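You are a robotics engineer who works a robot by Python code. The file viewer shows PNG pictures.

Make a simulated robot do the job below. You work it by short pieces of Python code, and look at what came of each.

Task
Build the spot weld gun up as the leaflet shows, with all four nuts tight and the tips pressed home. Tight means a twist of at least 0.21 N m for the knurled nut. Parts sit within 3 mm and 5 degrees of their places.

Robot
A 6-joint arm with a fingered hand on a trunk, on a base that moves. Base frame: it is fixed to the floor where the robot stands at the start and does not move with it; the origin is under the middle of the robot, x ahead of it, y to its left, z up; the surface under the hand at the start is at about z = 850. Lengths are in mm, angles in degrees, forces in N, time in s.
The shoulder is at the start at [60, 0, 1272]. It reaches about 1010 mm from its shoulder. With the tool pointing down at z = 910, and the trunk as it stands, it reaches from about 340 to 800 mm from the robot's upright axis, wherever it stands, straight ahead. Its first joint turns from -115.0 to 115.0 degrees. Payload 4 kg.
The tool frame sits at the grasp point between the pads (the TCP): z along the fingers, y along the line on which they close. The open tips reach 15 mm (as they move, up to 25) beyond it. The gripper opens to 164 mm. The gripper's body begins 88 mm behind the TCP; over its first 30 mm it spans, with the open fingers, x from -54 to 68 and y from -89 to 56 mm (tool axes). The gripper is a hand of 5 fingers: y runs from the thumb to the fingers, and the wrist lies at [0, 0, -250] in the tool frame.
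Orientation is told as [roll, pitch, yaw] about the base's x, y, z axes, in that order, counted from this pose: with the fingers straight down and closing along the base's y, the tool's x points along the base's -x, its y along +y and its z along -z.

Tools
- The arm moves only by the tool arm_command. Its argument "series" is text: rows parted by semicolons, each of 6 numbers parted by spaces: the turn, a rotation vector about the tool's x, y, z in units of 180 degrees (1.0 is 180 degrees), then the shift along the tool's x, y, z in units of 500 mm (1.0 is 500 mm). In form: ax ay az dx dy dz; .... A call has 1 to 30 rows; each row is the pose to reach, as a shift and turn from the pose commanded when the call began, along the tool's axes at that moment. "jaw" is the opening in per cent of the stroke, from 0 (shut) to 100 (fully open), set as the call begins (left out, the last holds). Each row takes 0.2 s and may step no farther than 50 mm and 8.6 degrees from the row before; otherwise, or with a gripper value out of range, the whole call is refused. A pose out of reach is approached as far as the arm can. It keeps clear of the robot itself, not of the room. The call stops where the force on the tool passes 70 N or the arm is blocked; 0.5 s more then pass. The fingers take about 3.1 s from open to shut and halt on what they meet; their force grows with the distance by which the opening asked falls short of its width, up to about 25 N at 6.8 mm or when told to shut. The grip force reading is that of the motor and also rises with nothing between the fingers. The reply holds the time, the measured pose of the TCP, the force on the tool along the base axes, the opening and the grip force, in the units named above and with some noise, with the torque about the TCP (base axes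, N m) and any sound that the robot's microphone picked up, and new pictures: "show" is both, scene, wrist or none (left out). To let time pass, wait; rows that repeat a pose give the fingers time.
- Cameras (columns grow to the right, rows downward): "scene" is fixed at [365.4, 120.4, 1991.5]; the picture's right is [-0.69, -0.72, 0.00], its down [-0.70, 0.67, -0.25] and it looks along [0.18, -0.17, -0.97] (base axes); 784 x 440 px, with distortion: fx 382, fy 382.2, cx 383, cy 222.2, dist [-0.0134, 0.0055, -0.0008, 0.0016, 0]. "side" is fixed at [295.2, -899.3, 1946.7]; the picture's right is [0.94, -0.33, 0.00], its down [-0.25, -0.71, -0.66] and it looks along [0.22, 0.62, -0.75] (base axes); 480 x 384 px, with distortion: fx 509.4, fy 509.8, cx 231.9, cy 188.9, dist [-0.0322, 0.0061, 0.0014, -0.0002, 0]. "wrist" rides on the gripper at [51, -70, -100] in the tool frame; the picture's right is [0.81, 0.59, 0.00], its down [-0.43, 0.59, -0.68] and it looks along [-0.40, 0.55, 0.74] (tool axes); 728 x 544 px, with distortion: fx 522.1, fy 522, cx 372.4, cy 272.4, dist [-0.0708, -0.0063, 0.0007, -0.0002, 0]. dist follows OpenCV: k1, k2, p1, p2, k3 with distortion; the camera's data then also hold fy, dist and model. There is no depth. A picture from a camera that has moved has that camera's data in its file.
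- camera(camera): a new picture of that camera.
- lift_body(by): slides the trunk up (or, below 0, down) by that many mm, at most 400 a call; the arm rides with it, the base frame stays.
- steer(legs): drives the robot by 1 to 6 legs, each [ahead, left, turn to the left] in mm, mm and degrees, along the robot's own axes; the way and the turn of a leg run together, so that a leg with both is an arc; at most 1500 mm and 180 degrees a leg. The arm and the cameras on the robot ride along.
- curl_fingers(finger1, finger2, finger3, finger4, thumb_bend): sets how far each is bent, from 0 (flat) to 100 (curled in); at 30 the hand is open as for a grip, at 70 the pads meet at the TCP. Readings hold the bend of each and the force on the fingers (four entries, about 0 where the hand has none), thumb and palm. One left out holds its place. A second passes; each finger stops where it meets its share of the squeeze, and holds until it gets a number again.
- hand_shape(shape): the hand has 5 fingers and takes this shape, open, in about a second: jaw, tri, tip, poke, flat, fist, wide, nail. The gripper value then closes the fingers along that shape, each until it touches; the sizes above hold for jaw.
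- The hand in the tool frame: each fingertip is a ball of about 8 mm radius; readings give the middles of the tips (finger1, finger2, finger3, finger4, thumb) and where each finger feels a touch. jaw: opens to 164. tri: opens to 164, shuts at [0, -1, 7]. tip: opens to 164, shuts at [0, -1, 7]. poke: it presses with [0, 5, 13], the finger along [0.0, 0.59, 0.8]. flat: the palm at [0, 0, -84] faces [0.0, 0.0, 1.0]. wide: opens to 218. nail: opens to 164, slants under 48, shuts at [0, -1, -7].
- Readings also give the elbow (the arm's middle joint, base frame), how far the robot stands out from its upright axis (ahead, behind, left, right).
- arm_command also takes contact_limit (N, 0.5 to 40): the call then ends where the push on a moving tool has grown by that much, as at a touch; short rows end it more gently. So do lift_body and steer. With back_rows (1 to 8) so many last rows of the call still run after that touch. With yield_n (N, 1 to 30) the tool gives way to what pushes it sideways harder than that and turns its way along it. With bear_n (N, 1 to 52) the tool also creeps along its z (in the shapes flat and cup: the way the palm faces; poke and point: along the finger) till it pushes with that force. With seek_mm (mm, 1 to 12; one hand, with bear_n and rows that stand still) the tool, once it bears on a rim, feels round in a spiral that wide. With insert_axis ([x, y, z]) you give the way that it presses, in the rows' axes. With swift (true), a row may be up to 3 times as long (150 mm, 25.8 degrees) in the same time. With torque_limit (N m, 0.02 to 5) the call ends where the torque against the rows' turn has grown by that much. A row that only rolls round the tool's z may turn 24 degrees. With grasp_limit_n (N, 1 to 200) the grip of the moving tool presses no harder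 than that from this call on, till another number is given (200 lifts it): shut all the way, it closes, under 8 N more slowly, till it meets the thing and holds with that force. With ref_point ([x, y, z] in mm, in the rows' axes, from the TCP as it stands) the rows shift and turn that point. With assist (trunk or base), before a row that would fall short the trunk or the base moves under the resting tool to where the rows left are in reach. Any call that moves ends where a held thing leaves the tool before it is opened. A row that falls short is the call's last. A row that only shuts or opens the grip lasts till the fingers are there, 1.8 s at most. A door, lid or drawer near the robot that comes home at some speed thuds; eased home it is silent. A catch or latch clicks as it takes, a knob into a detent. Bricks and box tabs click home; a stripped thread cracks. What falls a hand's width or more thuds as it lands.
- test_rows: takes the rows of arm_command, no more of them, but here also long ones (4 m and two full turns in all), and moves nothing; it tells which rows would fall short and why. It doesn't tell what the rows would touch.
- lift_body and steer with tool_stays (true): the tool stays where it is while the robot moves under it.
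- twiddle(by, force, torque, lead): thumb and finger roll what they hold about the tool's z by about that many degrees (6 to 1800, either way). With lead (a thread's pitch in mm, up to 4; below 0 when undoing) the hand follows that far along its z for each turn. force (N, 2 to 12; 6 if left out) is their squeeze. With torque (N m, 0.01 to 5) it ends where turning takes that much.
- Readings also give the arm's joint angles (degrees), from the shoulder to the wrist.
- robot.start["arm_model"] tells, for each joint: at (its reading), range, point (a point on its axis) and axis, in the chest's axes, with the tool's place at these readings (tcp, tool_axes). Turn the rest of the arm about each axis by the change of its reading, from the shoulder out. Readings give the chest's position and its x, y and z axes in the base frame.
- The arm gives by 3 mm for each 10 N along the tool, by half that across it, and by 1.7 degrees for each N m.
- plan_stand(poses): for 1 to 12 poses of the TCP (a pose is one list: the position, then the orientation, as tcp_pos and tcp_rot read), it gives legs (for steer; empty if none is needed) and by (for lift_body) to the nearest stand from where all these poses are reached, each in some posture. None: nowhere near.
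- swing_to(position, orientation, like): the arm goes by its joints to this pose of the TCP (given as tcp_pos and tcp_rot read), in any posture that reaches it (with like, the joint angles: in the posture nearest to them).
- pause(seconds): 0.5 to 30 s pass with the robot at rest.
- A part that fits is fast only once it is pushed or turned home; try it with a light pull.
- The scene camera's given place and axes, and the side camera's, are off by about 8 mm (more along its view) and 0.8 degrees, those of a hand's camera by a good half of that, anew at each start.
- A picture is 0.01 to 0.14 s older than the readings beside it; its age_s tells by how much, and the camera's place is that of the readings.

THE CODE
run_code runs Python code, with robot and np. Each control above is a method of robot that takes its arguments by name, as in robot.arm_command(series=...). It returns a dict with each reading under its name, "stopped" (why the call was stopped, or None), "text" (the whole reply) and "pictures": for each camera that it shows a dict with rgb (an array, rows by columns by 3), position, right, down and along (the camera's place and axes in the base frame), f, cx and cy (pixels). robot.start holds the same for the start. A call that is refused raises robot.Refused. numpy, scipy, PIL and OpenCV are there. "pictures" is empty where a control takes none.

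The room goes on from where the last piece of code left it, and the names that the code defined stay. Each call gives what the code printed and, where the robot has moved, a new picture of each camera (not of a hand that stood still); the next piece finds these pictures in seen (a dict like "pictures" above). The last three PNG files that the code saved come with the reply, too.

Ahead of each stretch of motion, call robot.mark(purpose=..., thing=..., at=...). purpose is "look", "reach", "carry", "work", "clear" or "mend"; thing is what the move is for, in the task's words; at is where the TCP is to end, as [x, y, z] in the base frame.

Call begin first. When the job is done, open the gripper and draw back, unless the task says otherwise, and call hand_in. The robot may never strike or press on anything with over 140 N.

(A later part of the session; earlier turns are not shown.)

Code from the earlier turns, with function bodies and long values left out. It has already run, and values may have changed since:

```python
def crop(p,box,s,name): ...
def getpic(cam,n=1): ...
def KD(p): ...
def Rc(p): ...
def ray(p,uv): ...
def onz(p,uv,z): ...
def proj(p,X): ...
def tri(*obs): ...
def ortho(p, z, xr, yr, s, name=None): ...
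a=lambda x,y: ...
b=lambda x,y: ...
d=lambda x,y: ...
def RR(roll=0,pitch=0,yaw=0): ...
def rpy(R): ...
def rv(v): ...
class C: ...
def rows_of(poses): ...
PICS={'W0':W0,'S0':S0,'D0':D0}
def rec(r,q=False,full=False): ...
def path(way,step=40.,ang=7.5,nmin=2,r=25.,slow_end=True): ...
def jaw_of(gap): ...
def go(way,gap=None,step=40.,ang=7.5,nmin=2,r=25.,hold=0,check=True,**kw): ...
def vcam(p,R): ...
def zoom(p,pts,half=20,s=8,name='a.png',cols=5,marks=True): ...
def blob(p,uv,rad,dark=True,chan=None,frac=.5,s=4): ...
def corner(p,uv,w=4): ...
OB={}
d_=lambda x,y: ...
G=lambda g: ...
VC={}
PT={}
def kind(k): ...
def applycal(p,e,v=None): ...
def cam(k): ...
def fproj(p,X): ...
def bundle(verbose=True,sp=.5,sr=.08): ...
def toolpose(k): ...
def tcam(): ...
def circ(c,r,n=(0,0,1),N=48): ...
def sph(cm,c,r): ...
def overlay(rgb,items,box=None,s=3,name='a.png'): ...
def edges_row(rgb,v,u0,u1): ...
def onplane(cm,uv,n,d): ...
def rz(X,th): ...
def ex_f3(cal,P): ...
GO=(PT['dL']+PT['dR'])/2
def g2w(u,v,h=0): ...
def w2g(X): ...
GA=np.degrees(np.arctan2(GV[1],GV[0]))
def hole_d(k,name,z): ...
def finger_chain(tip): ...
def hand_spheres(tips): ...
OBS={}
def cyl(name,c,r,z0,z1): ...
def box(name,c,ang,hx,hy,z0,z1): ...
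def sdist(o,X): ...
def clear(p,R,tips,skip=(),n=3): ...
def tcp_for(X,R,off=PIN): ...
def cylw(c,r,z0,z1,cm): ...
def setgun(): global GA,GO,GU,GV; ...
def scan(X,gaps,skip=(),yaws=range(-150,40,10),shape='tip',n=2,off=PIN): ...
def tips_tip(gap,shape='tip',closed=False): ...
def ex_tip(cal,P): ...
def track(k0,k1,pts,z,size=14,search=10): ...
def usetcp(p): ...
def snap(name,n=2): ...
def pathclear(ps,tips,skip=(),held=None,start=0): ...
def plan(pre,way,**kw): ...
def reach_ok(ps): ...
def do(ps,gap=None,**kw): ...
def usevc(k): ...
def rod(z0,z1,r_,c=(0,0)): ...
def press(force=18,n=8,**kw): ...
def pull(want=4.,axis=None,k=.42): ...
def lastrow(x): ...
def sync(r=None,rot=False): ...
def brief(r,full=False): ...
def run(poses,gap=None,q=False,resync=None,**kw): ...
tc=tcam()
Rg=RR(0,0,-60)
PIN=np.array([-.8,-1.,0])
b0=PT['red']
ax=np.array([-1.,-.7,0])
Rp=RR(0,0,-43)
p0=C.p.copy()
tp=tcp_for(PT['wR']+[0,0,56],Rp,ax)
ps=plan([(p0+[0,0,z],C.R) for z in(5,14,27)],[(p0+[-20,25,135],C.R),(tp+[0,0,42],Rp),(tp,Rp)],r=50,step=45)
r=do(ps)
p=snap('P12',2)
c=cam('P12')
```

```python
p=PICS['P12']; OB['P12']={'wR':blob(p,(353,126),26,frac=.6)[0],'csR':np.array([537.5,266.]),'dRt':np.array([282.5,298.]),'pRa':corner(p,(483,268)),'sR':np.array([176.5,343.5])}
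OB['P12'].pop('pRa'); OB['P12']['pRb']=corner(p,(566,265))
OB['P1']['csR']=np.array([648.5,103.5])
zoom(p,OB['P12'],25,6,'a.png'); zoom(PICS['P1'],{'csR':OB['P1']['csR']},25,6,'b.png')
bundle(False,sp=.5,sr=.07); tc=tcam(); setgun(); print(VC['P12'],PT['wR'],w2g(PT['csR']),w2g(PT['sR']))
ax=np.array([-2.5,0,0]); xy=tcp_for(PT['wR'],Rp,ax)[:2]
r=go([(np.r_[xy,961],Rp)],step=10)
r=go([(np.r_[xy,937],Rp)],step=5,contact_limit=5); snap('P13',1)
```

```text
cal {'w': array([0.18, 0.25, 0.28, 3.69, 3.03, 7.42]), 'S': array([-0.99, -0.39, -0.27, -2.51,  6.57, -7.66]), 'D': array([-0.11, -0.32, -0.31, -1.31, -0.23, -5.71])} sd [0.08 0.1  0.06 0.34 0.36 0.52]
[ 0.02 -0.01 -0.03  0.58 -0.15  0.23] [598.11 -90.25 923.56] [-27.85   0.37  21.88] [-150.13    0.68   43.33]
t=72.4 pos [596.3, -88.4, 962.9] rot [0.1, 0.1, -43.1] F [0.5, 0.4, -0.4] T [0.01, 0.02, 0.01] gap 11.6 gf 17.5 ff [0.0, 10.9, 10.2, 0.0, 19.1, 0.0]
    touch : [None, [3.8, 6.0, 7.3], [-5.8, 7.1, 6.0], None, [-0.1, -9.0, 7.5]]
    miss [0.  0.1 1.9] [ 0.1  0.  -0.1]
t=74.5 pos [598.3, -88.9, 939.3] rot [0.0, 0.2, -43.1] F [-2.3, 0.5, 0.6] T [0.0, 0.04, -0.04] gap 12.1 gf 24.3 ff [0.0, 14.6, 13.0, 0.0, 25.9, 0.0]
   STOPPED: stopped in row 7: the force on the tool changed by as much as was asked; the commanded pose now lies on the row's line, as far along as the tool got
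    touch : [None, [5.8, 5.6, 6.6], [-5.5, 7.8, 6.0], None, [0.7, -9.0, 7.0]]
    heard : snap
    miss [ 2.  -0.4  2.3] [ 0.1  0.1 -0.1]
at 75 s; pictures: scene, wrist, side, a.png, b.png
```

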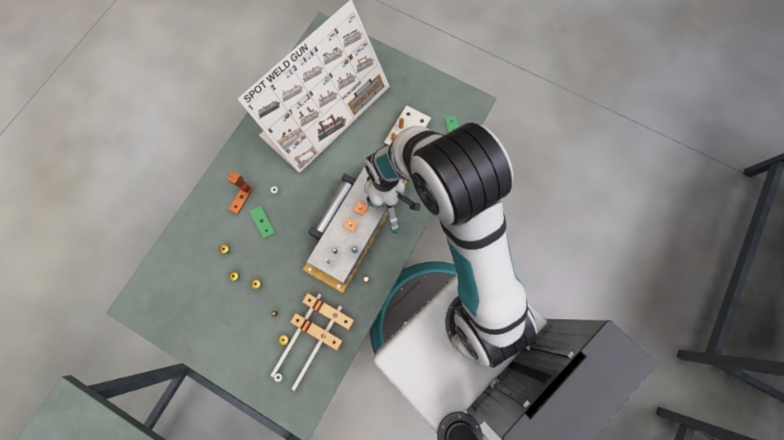

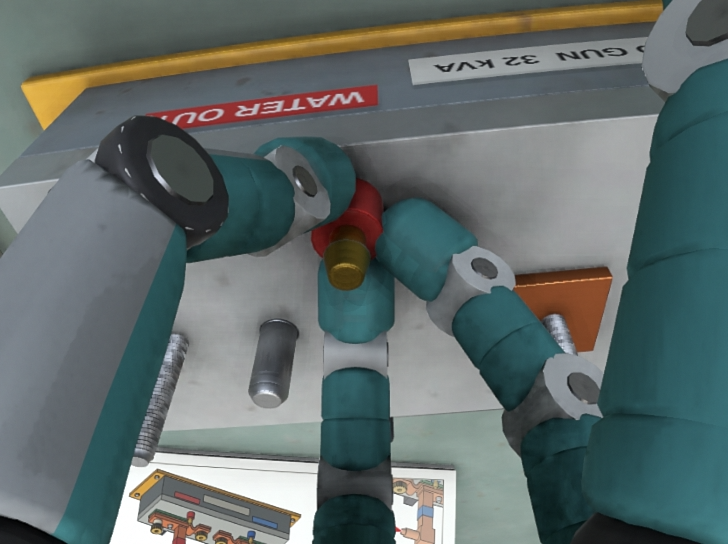

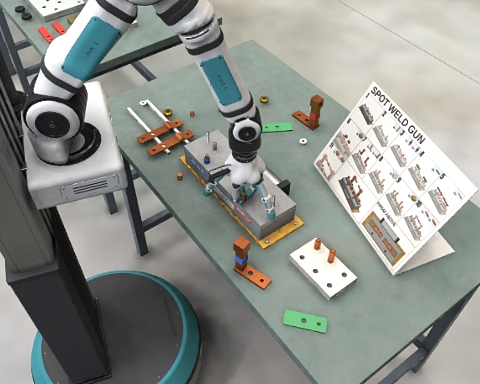

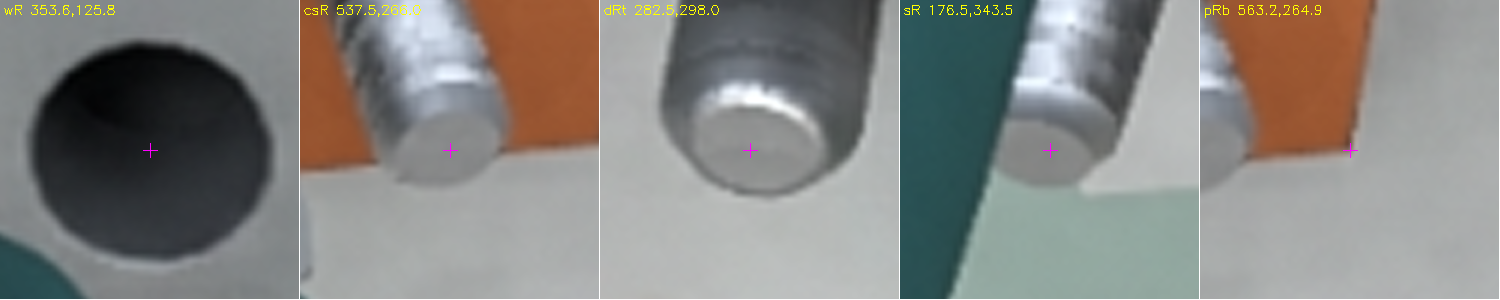

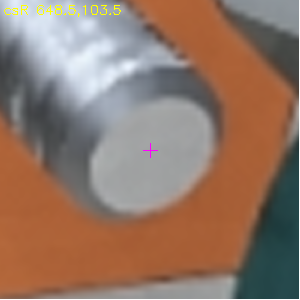

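```python
OB['P12'].update(dRt=np.array([284.,297.5]),csR=np.array([536.8,265.5])); OB['P1']['csR']=np.array([648.8,104.2])
robot.mark(purpose='work',thing='light pull on the red water fitting',at=[598,-89,941])
r=pull(4.,k=.48)
assert r['ft_force'][2]<-1.5
robot.mark(purpose='clear',thing='red water fitting',at=[598,-89,1000])
r=run([(C.p,C.R)],gap=29); C.p=C.p+(np.array(r['tcp_pos'])-C.p)*.5
cyl('fitR',PT['wR'],9,GO[2],GO[2]+15); cyl('fitR2',PT['wR'],5.5,GO[2],GO[2]+29)
Rg=RR(0,0,-33.7); tp=np.r_[PT['gR1'][:2],925]
ps=plan([],[(C.p+[0,0,75],C.R),(np.r_[tp[:2]+[-5,40],1005],Rg),(tp,Rg)],r=45,step=45)
print(pathclear(ps,tips_tip(29),skip=()),clear(tp,Rg,tips_tip(164)))
robot.mark(purpose='reach',thing='right green insulating plate',at=[629,-430,860])
r=do(ps)
r=rec(robot.hand_shape(shape='nail'),full=True)
p=snap('G1',2); crop(p,(0,0,728,544),2,'a.png')
```

```text
t=75.6 pos [598.0, -88.8, 939.8] rot [0.0, 0.2, -43.1] F [0.8, -1.9, -5.5] T [0.01, 0.02, -0.01] gap 12.2 gf 25.1 ff [0.1, 12.9, 12.8, 0.0, 23.7, 0.1]
    touch : [None, [3.8, 5.8, 7.2], [-6.0, 8.3, 6.1], None, [0.1, -8.8, 6.6]]
    miss [ 1.7 -0.3 -1.7] [ 0.1  0.1 -0.1]
t=77.9 pos [597.9, -88.6, 939.4] rot [0.1, 0.1, -43.1] F [0.4, -0.4, 0.6] T [0.02, 0.0, 0.03] gap 31.1 gf 0.0 ff [0.0, 0.1, 0.1, 0.1, 0.1, 0.0]
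    mean force : [0.77, -0.04, -0.36]
    miss [ 1.6 -0.1 -2.1] [ 0.1  0.  -0.1]
[(4.6, 'fitR', 'f3.2', 0), (7.9, 'fitR2', 'f3.2', 0), (36.0, 'dowR', 'f3.2', 1), (43.7, 'studR', 'f3.2', 3)] [(38.5, 'tray', 'f3.2'), (59.8, 'table', 'f2.2'), (82.5, 'shL', 'f3.2')]
t=81.3 pos [627.9, -431.9, 926.1] rot [-0.1, 0.0, -33.7] F [-0.2, -0.9, 0.8] T [0.01, 0.02, -0.01] gap 30.6 gf 0.1 ff [0.0, 0.1, 0.1, 0.0, 0.0, 0.0]
    miss [-1.1 -1.7  1.1] [-0.1  0.1 -0. ]
t: 82.2
tcp_pos: [627.9, -431.8, 926.2]
tcp_rot: [-0.1, 0.0, -33.7]
ft_force: [-0.1, 0.0, 0.6]
torque: [-0.03, 0.0, 0.01]
finger_gap: 154.9
gripper_force: 0.0
shape: nail
bend: [0.0, 31.0, 31.0, 0.0, 32.0]
finger forces: [0.1, 0.1, 0.0, 0.1, 0.0, 0.0]
fingertips: [[112.2, -35.8, -9.2], [52.2, 70.8, 7.9], [-52.4, 70.9, 7.3], [-112.2, -37.7, -11.3], [0.4, -88.3, 6.9]]
joint angles: [46.0, 52.3, 0.0, 86.6, 0.1, 41.0, -102.3]
elbow: [422.0, -218.4, 1458.4]
trunk travel left (down, up): [-800.0, 190.0]
robot x, y, heading: [149.8, -1.9, 0.2]
stands out: [571.0, 331.0, 308.0, 538.0]
chest position: [153.1, -0.7, 1271.0]
chest axes: [[1.0, 0.0, -0.0014], [0.0, 1.0, 0.0009], [0.0014, -0.0009, 1.0]]
at 82 s; pictures: scene, wrist, side, a.png
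```

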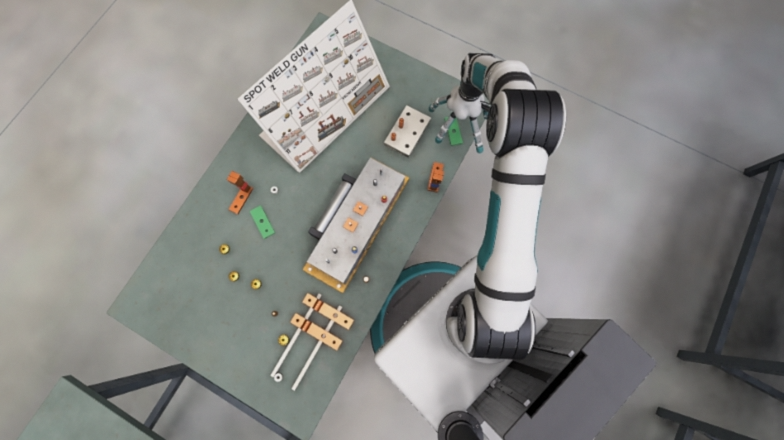

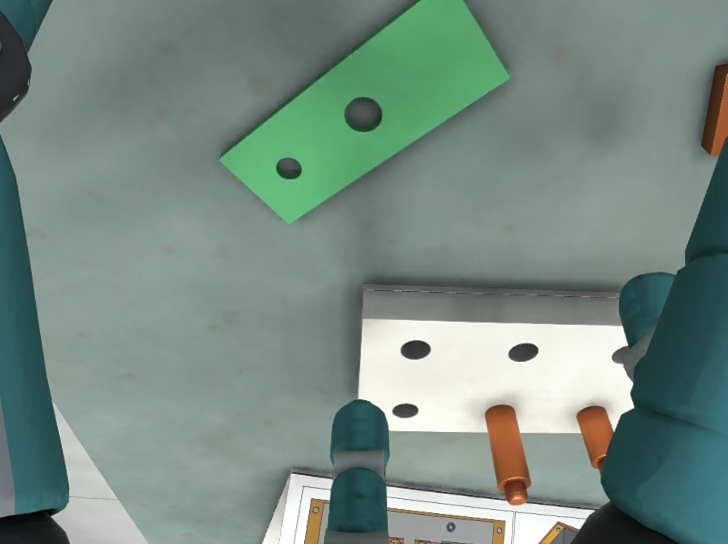

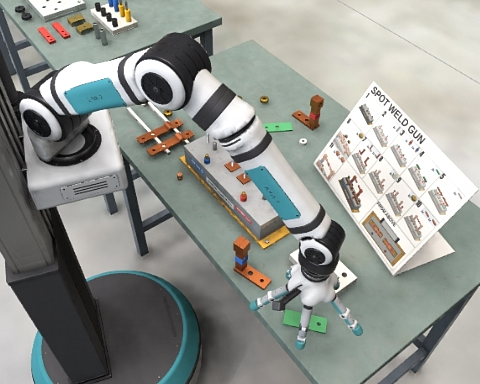

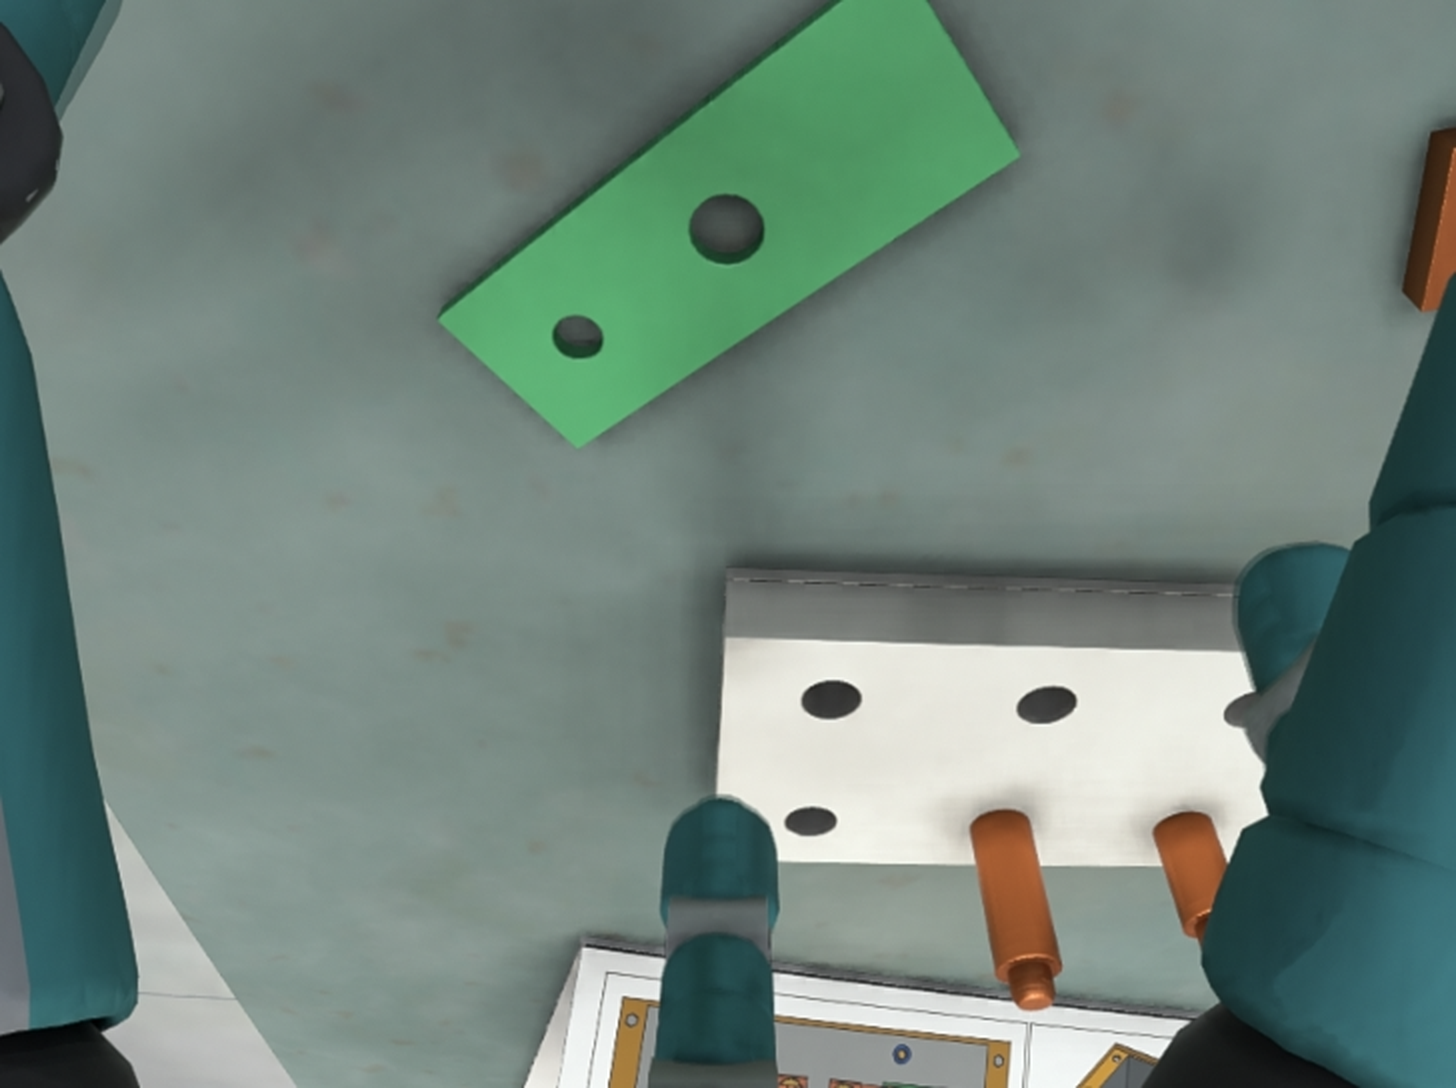

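```python
p=PICS['G1']; OB['G1']={'gR1':blob(p,(363,114),25,chan=G,frac=.35)[0],'gR2':blob(p,(288.5,168),17,chan=G,frac=.35)[0],'lBR':corner(p,(292,473)),'shL':np.array([517.3,499.])}
cs={'a':corner(p,(219,159)),'b':corner(p,(289,223)),'c':corner(p,(510,77))}
zoom(p,{**OB['G1'],**cs},22,5,'a.png',7)
bundle(False,sp=.5,sr=.07); tc=tcam(); setgun(); print(VC['G1'],PT['gR1'],PT['gR2'])
c=cam('G1'); zg=PT['gR1'][2]; W={k:onz(c,v,zg) for k,v in cs.items()}
e=W['b']-W['c']; L_=np.linalg.norm(e); e/=L_; n_=np.array([-e[1],e[0],0]); print('ang',np.degrees(np.arctan2(e[1],e[0])),L_,{k:(round((v-PT['gR1'])@e,1),round((v-PT['gR1'])@n_,1)) for k,v in {**W,'h':PT['gR2']}.items()})
for k,rad in(('gR1',25),('gR2',17)):
    uv,a_=blob(p,OB['G1'][k],rad,chan=G,frac=.35); print(k,max(a_)*((PT[k]-c['position'])@c['along'])/c['f'])
Rg=RR(0,0,np.degrees(np.arctan2(e[1],e[0])))
tp=np.r_[PT['gR1'][:2],875]
r=go([(tp,Rg)],gap=47,step=14,hold=0); print(r['fingertips'],r['bend']); p=snap('G2',1)
D=getpic('side',4); crop(D,(255,255,355,345),9,'b.png')
```

```text
cal {'w': array([0.14, 0.22, 0.3 , 3.8 , 2.92, 7.4 ]), 'S': array([-0.99, -0.4 , -0.23, -2.34,  6.65, -7.48]), 'D': array([-0.09, -0.29, -0.29, -2.09,  0.11, -5.23])} sd [0.08 0.1  0.06 0.32 0.35 0.51]
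[ 0.01 -0.03 -0.03  0.22 -0.28  0.33] [ 628.41 -430.23  854.53] [ 657.98 -449.1   854.55]
ang -32.47826724947645 99.77516946905185 {'a': (np.float64(52.9), np.float64(-18.7)), 'b': (np.float64(53.0), np.float64(19.0)), 'c': (np.float64(-46.8), np.float64(19.0)), 'h': (np.float64(35.1), np.float64(-0.0))}
gR1 12.843874865949092
gR2 9.337229910994893
t=84.0 pos [626.7, -428.8, 876.7] rot [0.1, 0.3, -32.7] F [0.2, 0.1, -0.5] T [0.01, -0.03, 0.02] gap 81.1 gf 0.0 ff [0.0, 0.1, 0.1, 0.0, 0.0, 0.0]
    miss [-1.7  1.4  1.7] [ 0.2  0.2 -0.2]
[[113.5, -37.1, -11.3], [25.2, 34.7, 5.1], [-25.4, 34.3, 4.9], [-112.2, -37.7, -11.3], [0.5, -54.8, 7.9]] [0.0, 53.0, 54.0, 0.0, 47.0]
at 84 s; pictures: scene, wrist, side, a.png, b.png
```

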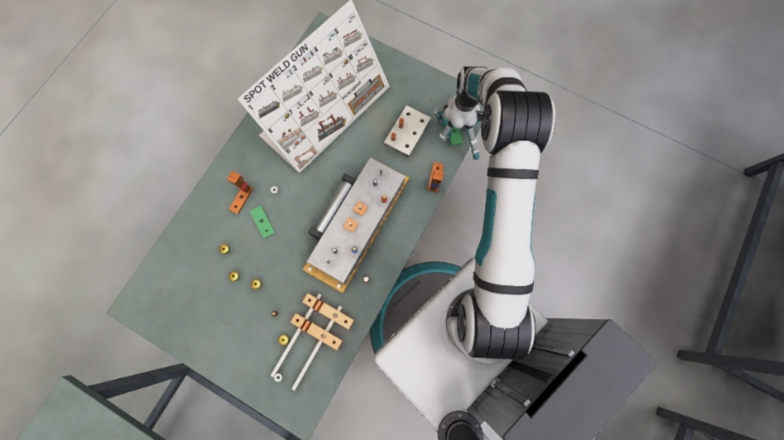

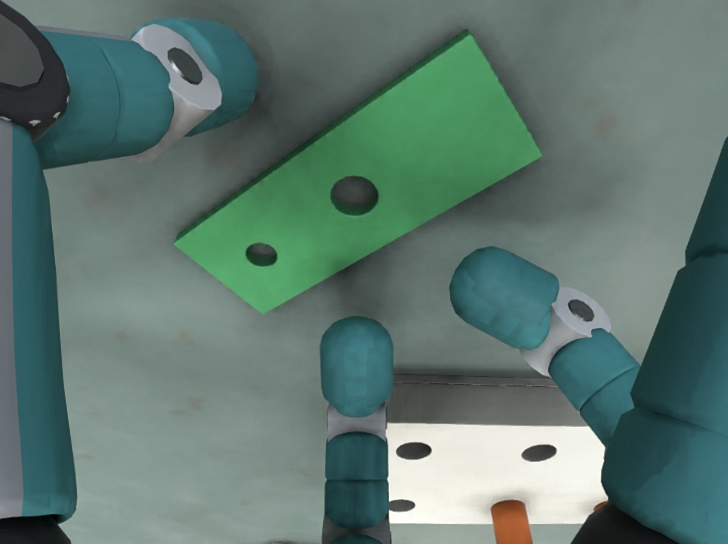

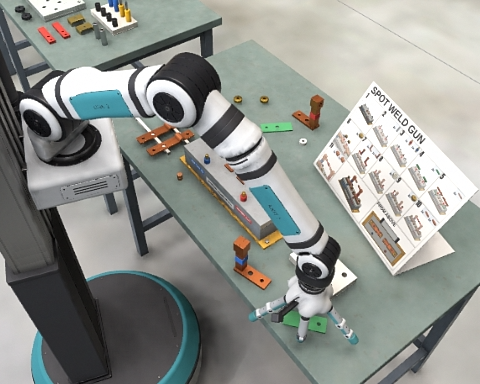

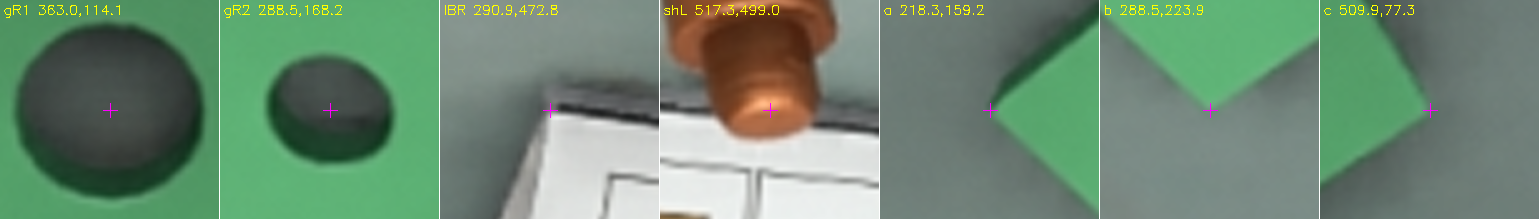

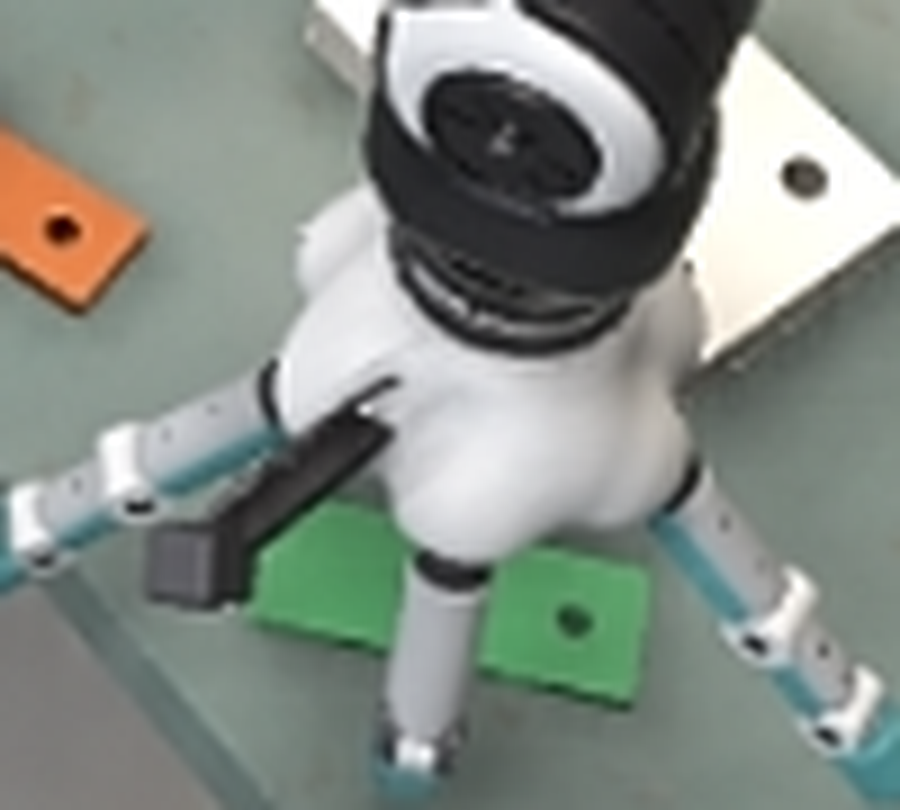

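```python
r=run([(C.p,C.R)],gap=47); print(r['fingertips'],r['bend']); p=snap('G3',1)
overlay(p['rgb'],[(tc,sph(tc,f,8),(255,0,255)) for f in r['fingertips'][1:3]+r['fingertips'][4:]],(100,20,620,420),2.8,'a.png');
```

```text
t=85.3 pos [626.7, -428.7, 876.8] rot [0.1, 0.3, -32.7] F [-0.5, 1.1, 0.2] T [-0.01, 0.03, -0.01] gap 48.0 gf 0.1 ff [0.1, 0.0, 0.1, 0.0, 0.0, 0.1]
    mean force : [-0.08, 0.03, -0.34]
    miss [-0.9  0.9  1. ] [ 0.2  0.2 -0.2]
[[111.5, -35.9, -9.6], [18.1, 24.6, -6.1], [-19.2, 24.8, -7.7], [-112.2, -37.7, -11.3], [0.7, -32.4, -7.7]] [0.0, 63.0, 63.0, 0.0, 52.0]
at 85 s; pictures: scene, wrist, side, a.png
```

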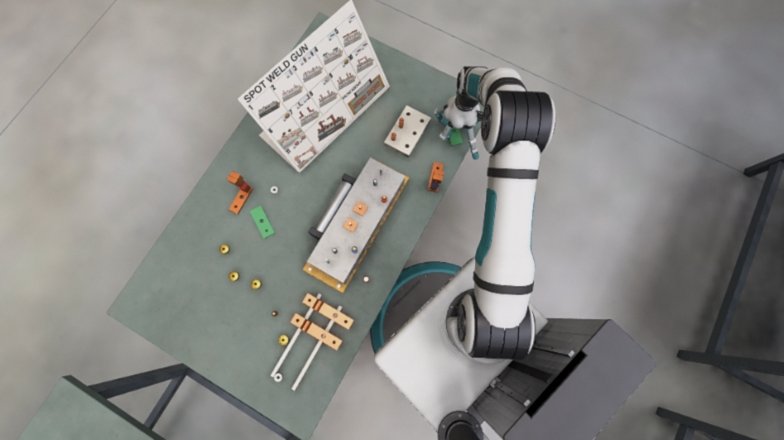

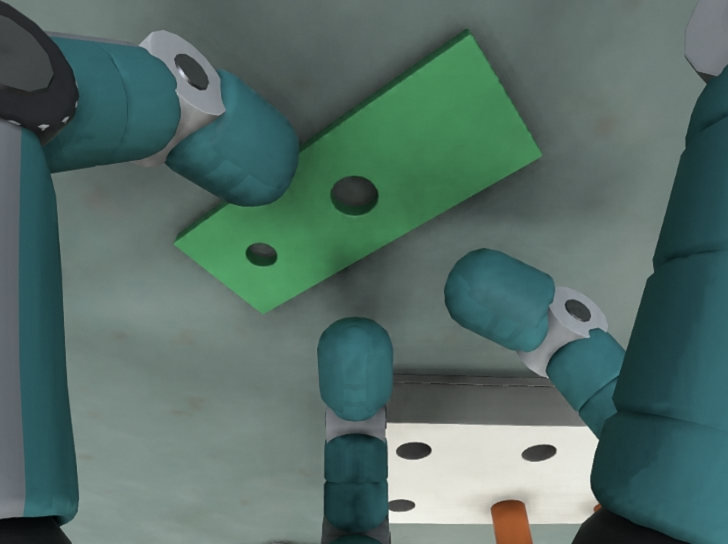

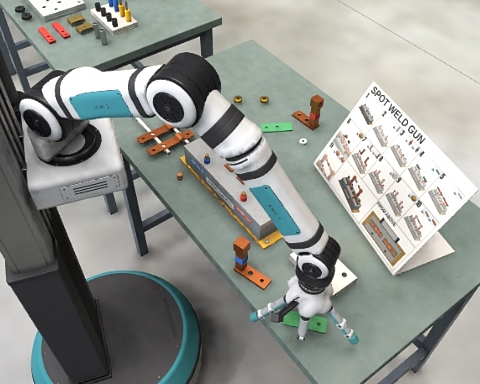

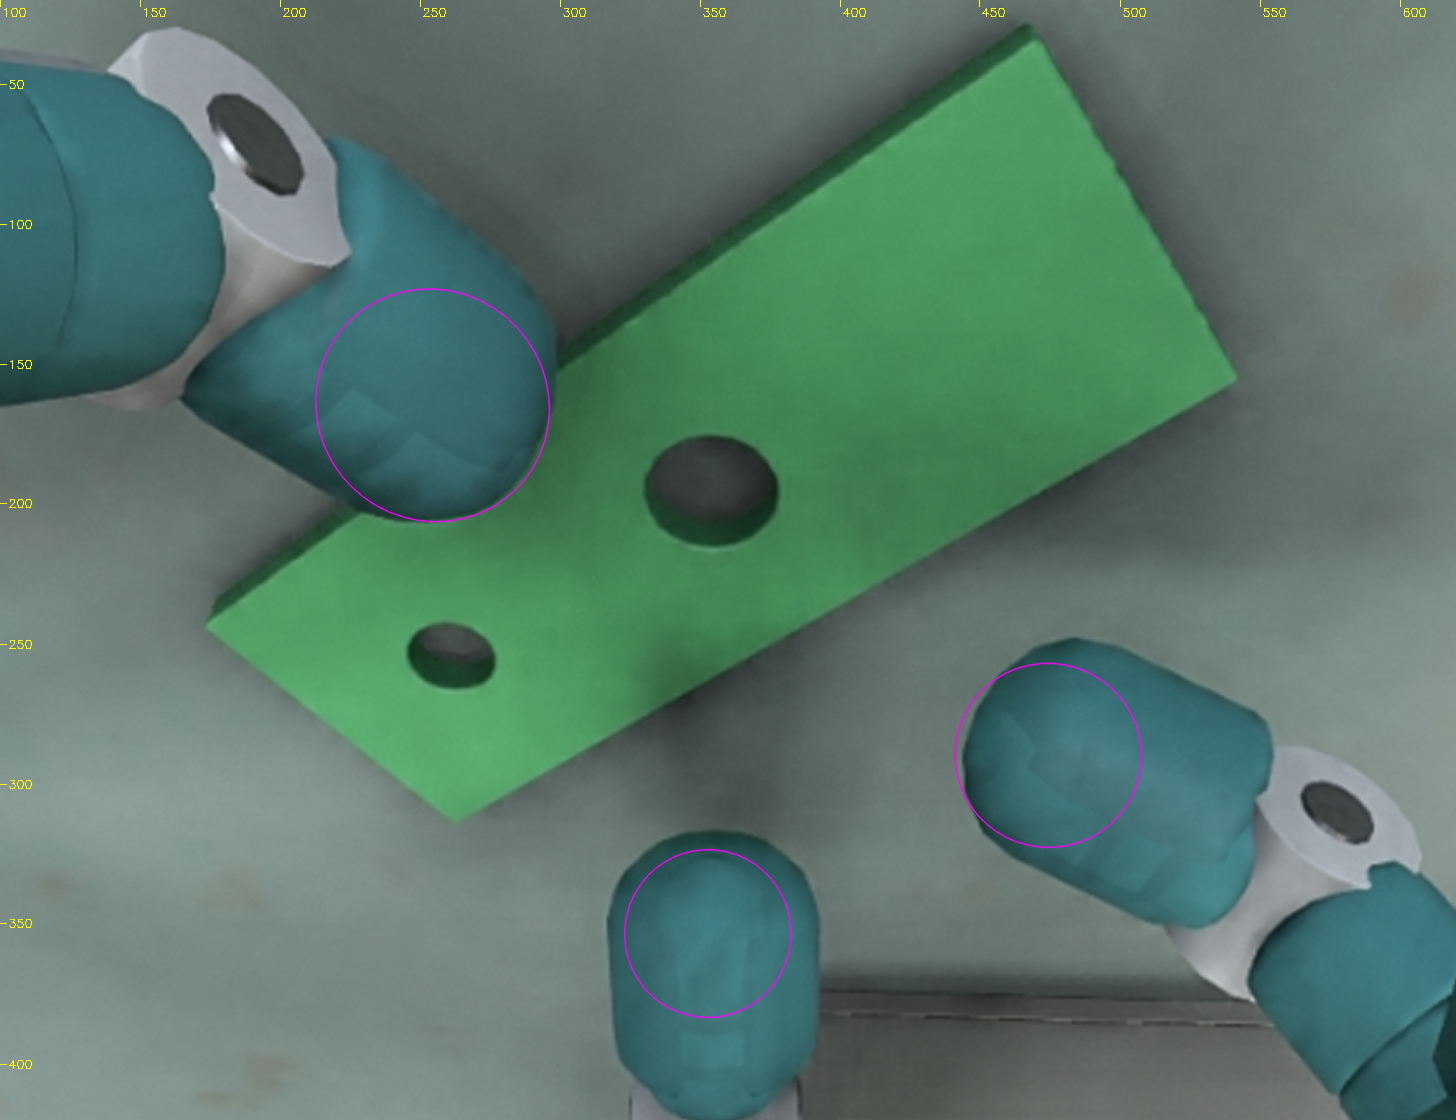

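```python
gc=PT['gR1']+e*3   # the plate's middle
NOFF=np.array([0,-4.,0]); xy=tcp_for(gc,Rg,NOFF)[:2]
r=go([(np.r_[xy,863],Rg)],gap=53,step=7,hold=1); print(r['fingertips'])
p=snap('G4',1); print('plate hole in tool',onz(tc,blob(p,fproj(cam('G4'),PT['gR1'])[0],30,chan=G,frac=.35)[0],r['tcp_pos'][2]-854.4))
```

```text
t=86.3 pos [633.9, -428.5, 865.6] rot [0.1, 0.3, -32.7] F [0.1, 0.2, -0.2] T [0.02, 0.0, 0.0] gap 50.4 gf 0.1 ff [0.0, 0.1, 0.0, 0.1, 0.0, 0.0]
    miss [ 0.8 -0.   2.6] [ 0.2  0.2 -0.2]
[[111.5, -35.9, -9.6], [19.7, 26.6, -4.1], [-20.5, 27.4, -5.0], [-112.2, -37.7, -11.3], [-0.2, -33.9, -6.0]]
plate hole in tool [ 3.43 -3.08 11.2 ]
at 86 s; pictures: scene, wrist, side
```

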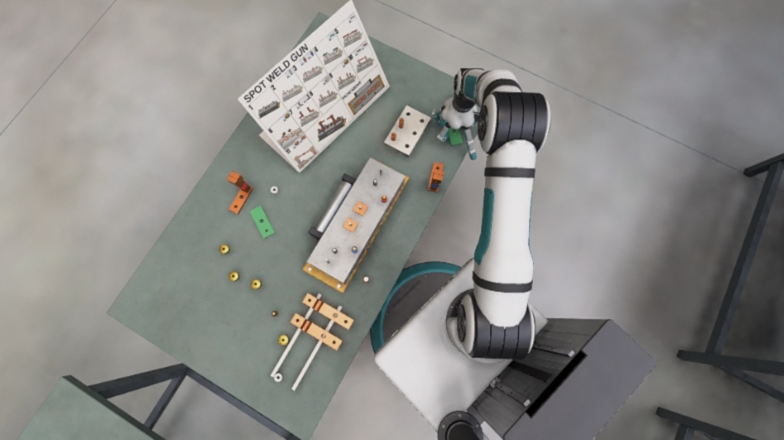

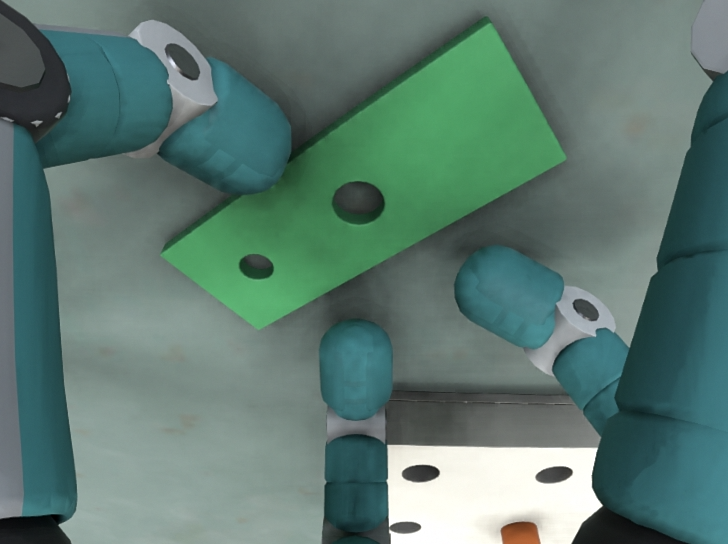

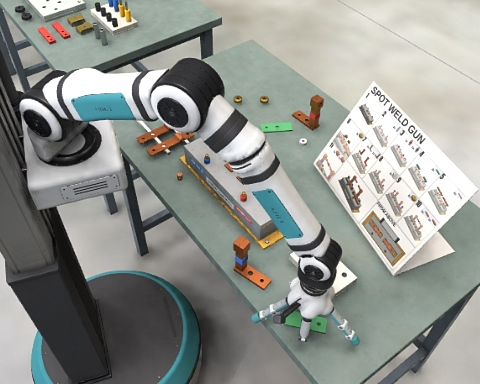

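```python
r=go([(np.r_[xy,848],Rg)],step=3,contact_limit=3); print(r['fingertips']); snap('G5',1);
```

```text
t=88.0 pos [634.8, -429.2, 854.6] rot [0.1, 0.3, -32.7] F [1.3, 0.8, 3.0] T [0.02, -0.08, -0.03] gap 51.9 gf 0.1 ff [0.0, 0.3, 1.3, 0.0, 0.0, 0.1]
   STOPPED: stopped in row 6: the force on the tool changed by as much as was asked; the commanded pose now lies on the row's line, as far along as the tool got
    touch : [None, [18.5, 23.7, 4.2], [-18.2, 23.7, 3.7], None, None]
    miss [ 1.7 -0.7  6.6] [ 0.2  0.2 -0.2]
[[112.5, -35.9, -9.3], [19.6, 28.3, -4.9], [-20.5, 27.4, -5.0], [-112.2, -37.7, -11.3], [0.1, -34.0, -4.9]]
at 88 s; pictures: scene, wrist, side
```

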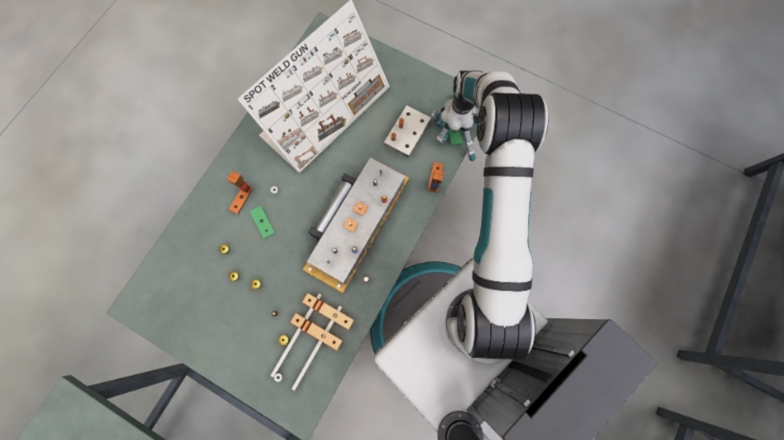

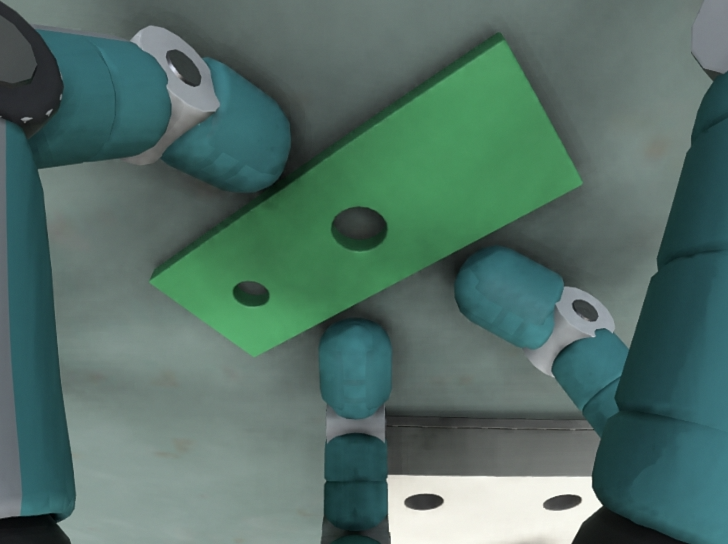

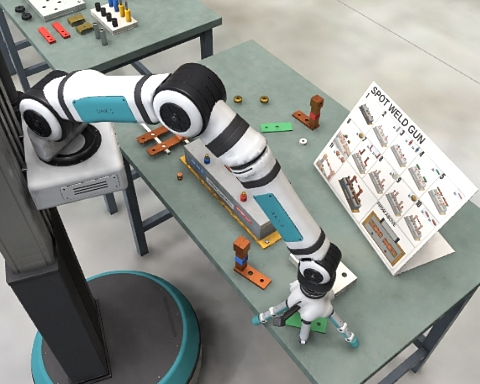

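```python
ZT=850.5
r=run([(C.p,C.R)]*3,gap=0,bear_n=3,grasp_limit_n=6); print(r['fingertips'],r['bend']); snap('G6',1);
```

```text
t=90.0 pos [633.9, -428.3, 852.3] rot [-0.1, -0.2, -32.7] F [0.3, 0.2, 3.9] T [-0.21, -0.15, 0.02] gap 37.1 gf 5.9 ff [0.0, 3.6, 3.3, 2.2, 7.0, 0.0]
    mean force : [0.49, -0.56, 3.07]
    touch : [None, [15.0, 15.3, -0.1], [-15.6, 15.4, -0.3], [-103.1, -32.3, 3.2], [-1.4, -22.9, -0.8]]
    miss [ 0.7  0.2 -2.3] [-0.2 -0.1 -0.2]
[[100.3, -33.3, 0.1], [14.7, 21.5, -7.1], [-14.8, 22.1, -7.0], [-102.8, -32.3, -3.0], [0.4, -27.7, -6.3]] [16.0, 66.0, 66.0, 15.0, 54.0]
at 90 s; pictures: scene, wrist, side
```

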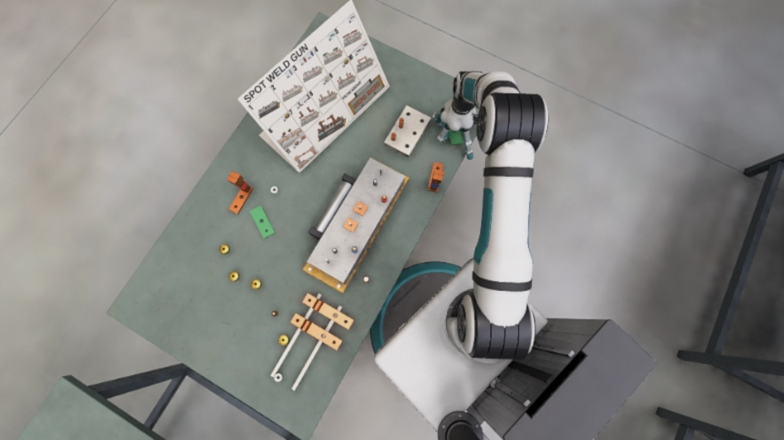

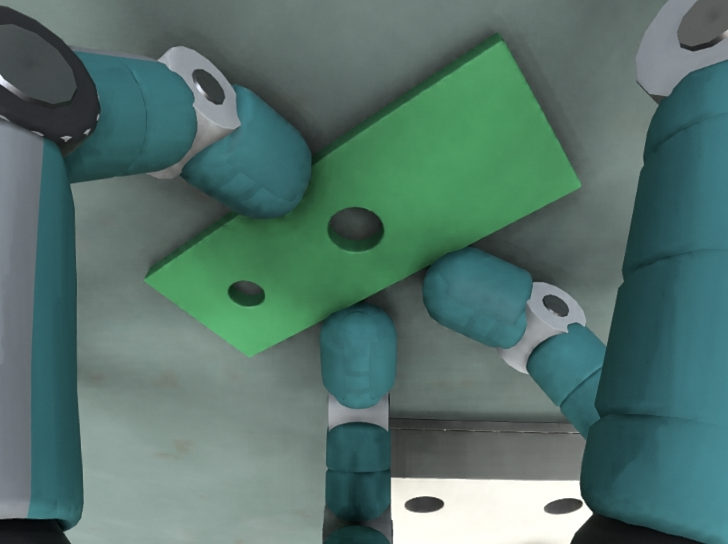

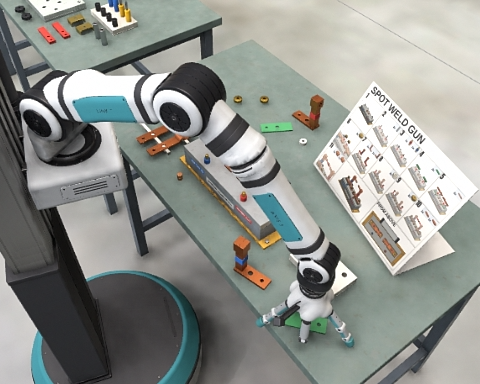

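```python
r=run([(C.p,C.R)]*3,gap=29,grasp_limit_n=8); print(r['fingertips'],r['bend']);
```

```text
t=90.8 pos [634.3, -428.7, 852.4] rot [-0.3, -0.5, -32.7] F [0.8, -0.2, 5.7] T [-0.31, -0.21, -0.02] gap 36.7 gf 8.0 ff [0.0, 4.3, 4.3, 3.3, 9.2, 0.1]
    mean force : [0.82, -0.68, 4.31]
    touch : [None, [14.6, 14.6, 0.6], [-15.0, 14.6, 0.6], [-100.4, -33.5, 3.4], [-0.7, -23.1, -1.4]]
    miss [ 1.1 -0.2  1.3] [-0.5 -0.3 -0.2]
[[100.3, -33.3, 0.1], [15.1, 22.0, -6.5], [-14.6, 22.0, -6.7], [-101.2, -33.4, -2.8], [0.4, -27.7, -6.3]] [17.0, 66.0, 66.0, 17.0, 54.0]
at 91 s; pictures: scene, wrist, side
```

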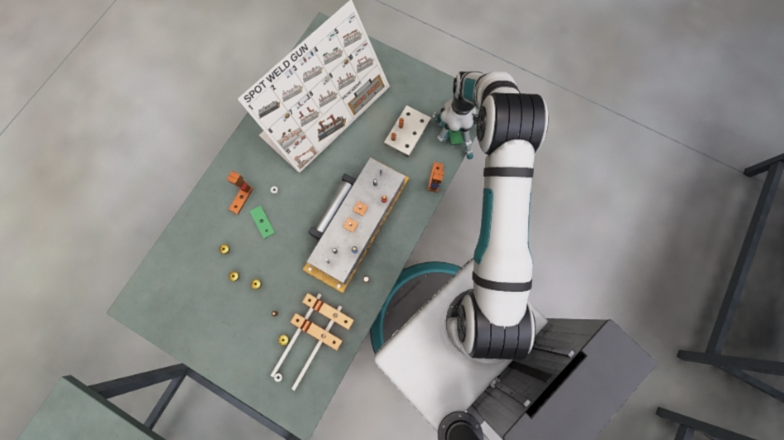

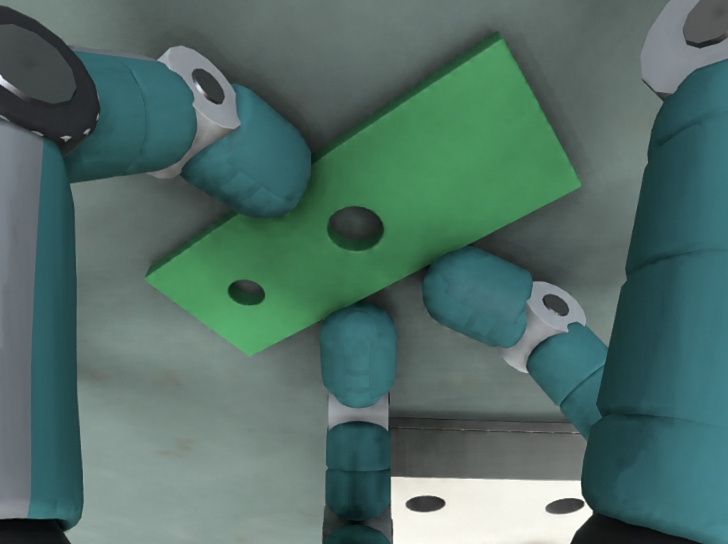

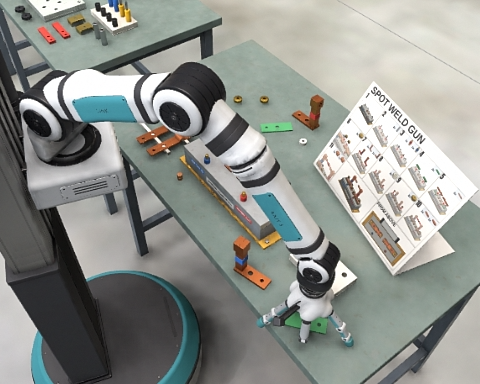

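```python
r=rec(robot.curl_fingers(finger1=0,finger4=0)); print(r['fingertips'],r['bend'],r['shape'])
```

```text
t=91.7 pos [634.0, -428.2, 852.0] rot [-0.1, 0.0, -32.7] F [0.6, 0.1, 3.4] T [-0.09, 0.03, 0.04] gap 87.8 gf 8.2 ff [0.0, 3.8, 4.0, 0.0, 8.6, 0.0]
    mean force : [0.52, -0.57, 4.32]
    touch : [None, [14.8, 14.7, 0.1], [-14.5, 15.5, 0.0], None, [-0.2, -22.3, -0.9]]
[[102.6, -32.6, -2.0], [14.5, 21.8, -6.4], [-14.7, 21.1, -7.8], [-109.2, -35.9, -8.9], [0.4, -27.7, -6.3]] [15.0, 66.0, 67.0, 9.0, 54.0] fingers
at 92 s; pictures: scene, wrist, side
```

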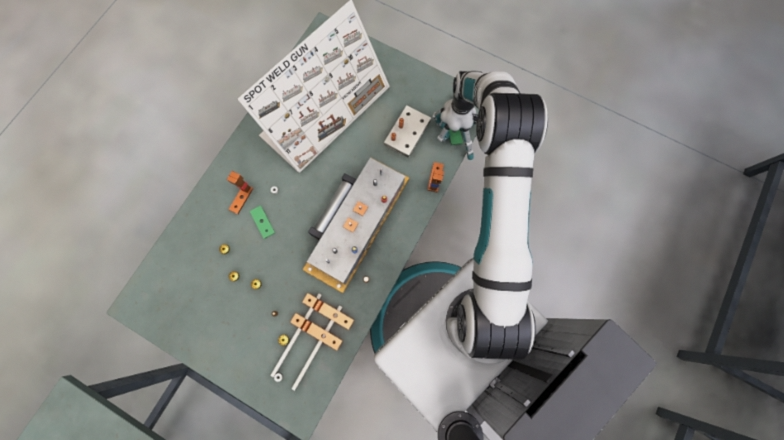

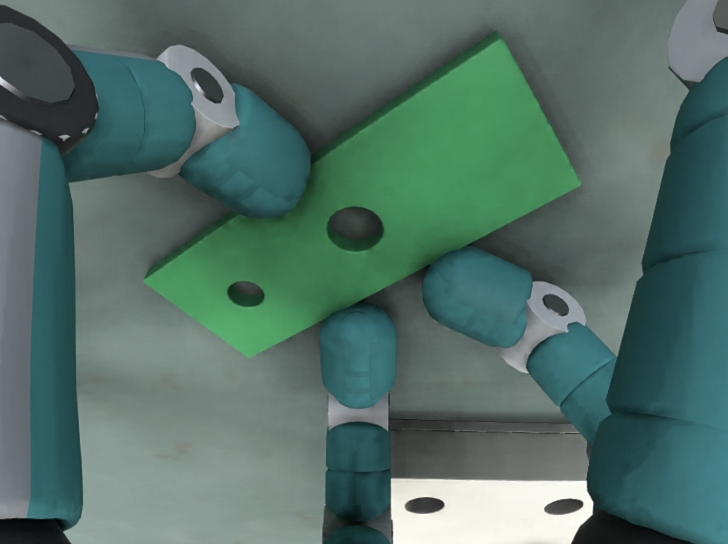

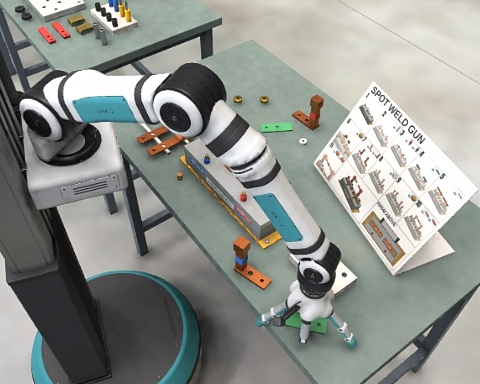

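```python
def tips_nail(w,idle=-11):
    return [[113,-36.7,idle],[(w/2+3)*.727,w/2+3,-7],[-(w/2+3)*.727,w/2+3,-7],[-113,-36.7,idle],[0,-w/2-9,-7]]
def slab(x0,x1,y0,y1,z,r_=2.): return np.array([[x,y,z,r_] for x in np.linspace(x0+r_,x1-r_,12) for y in np.linspace(y0+r_,y1-r_,5)])
hb=np.array([3.,-3.8,0]); Rp=RR(0,0,GA-90)
p0=C.p.copy(); tp=tcp_for(np.r_[PT['dR'][:2],979],Rp,hb)
ps=plan([(p0+[0,0,z],C.R) for z in(3,9,17,27)],[(p0+[10,20,150],C.R),(tp+[0,-20,25],Rp),(tp,Rp)],r=50,step=40)
print(pathclear(ps,tips_nail(38,0),held=slab(-50,50,-23,15,0),start=3))
robot.mark(purpose='carry',thing='right green insulating plate',at=[655,-102,926])
r=do(ps); print(r['fingertips'],r['bend']); p=snap('G7',2); c=cam('G7')
overlay(p['rgb'],[(c,circ(PT['dR']+[0,0,25],4.2),(255,255,0)),(c,circ(g2w(-150,0,43.5),3),(255,255,0))],(100,20,620,420),2.8,'a.png');
```

```text
[(9.3, 'studR', 'held', 16), (19.2, 'table', 'held', 3), (25.1, 'tray', 'f3.1', 3), (27.3, 'dowR', 'held', 16)]
t=96.1 pos [656.4, -106.7, 980.1] rot [-0.2, 0.3, -73.0] F [-0.7, -0.4, -1.4] T [0.0, 0.0, -0.01] gap 93.6 gf 5.9 ff [0.1, 2.9, 3.0, 0.1, 6.2, 0.0]
    touch : [None, [15.1, 13.5, 0.0], [-14.7, 13.9, -2.2], None, [-1.0, -23.8, 0.2]]
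    miss [-0.3  0.1  1.1] [ 0.2  0.3 -0.2]
[[108.5, -35.2, -8.1], [14.3, 20.4, -7.7], [-14.7, 21.1, -7.8], [-110.4, -35.8, -9.8], [0.2, -29.0, -6.9]] [10.0, 67.0, 67.0, 8.0, 54.0]
at 96 s; pictures: scene, wrist, side, a.png
```

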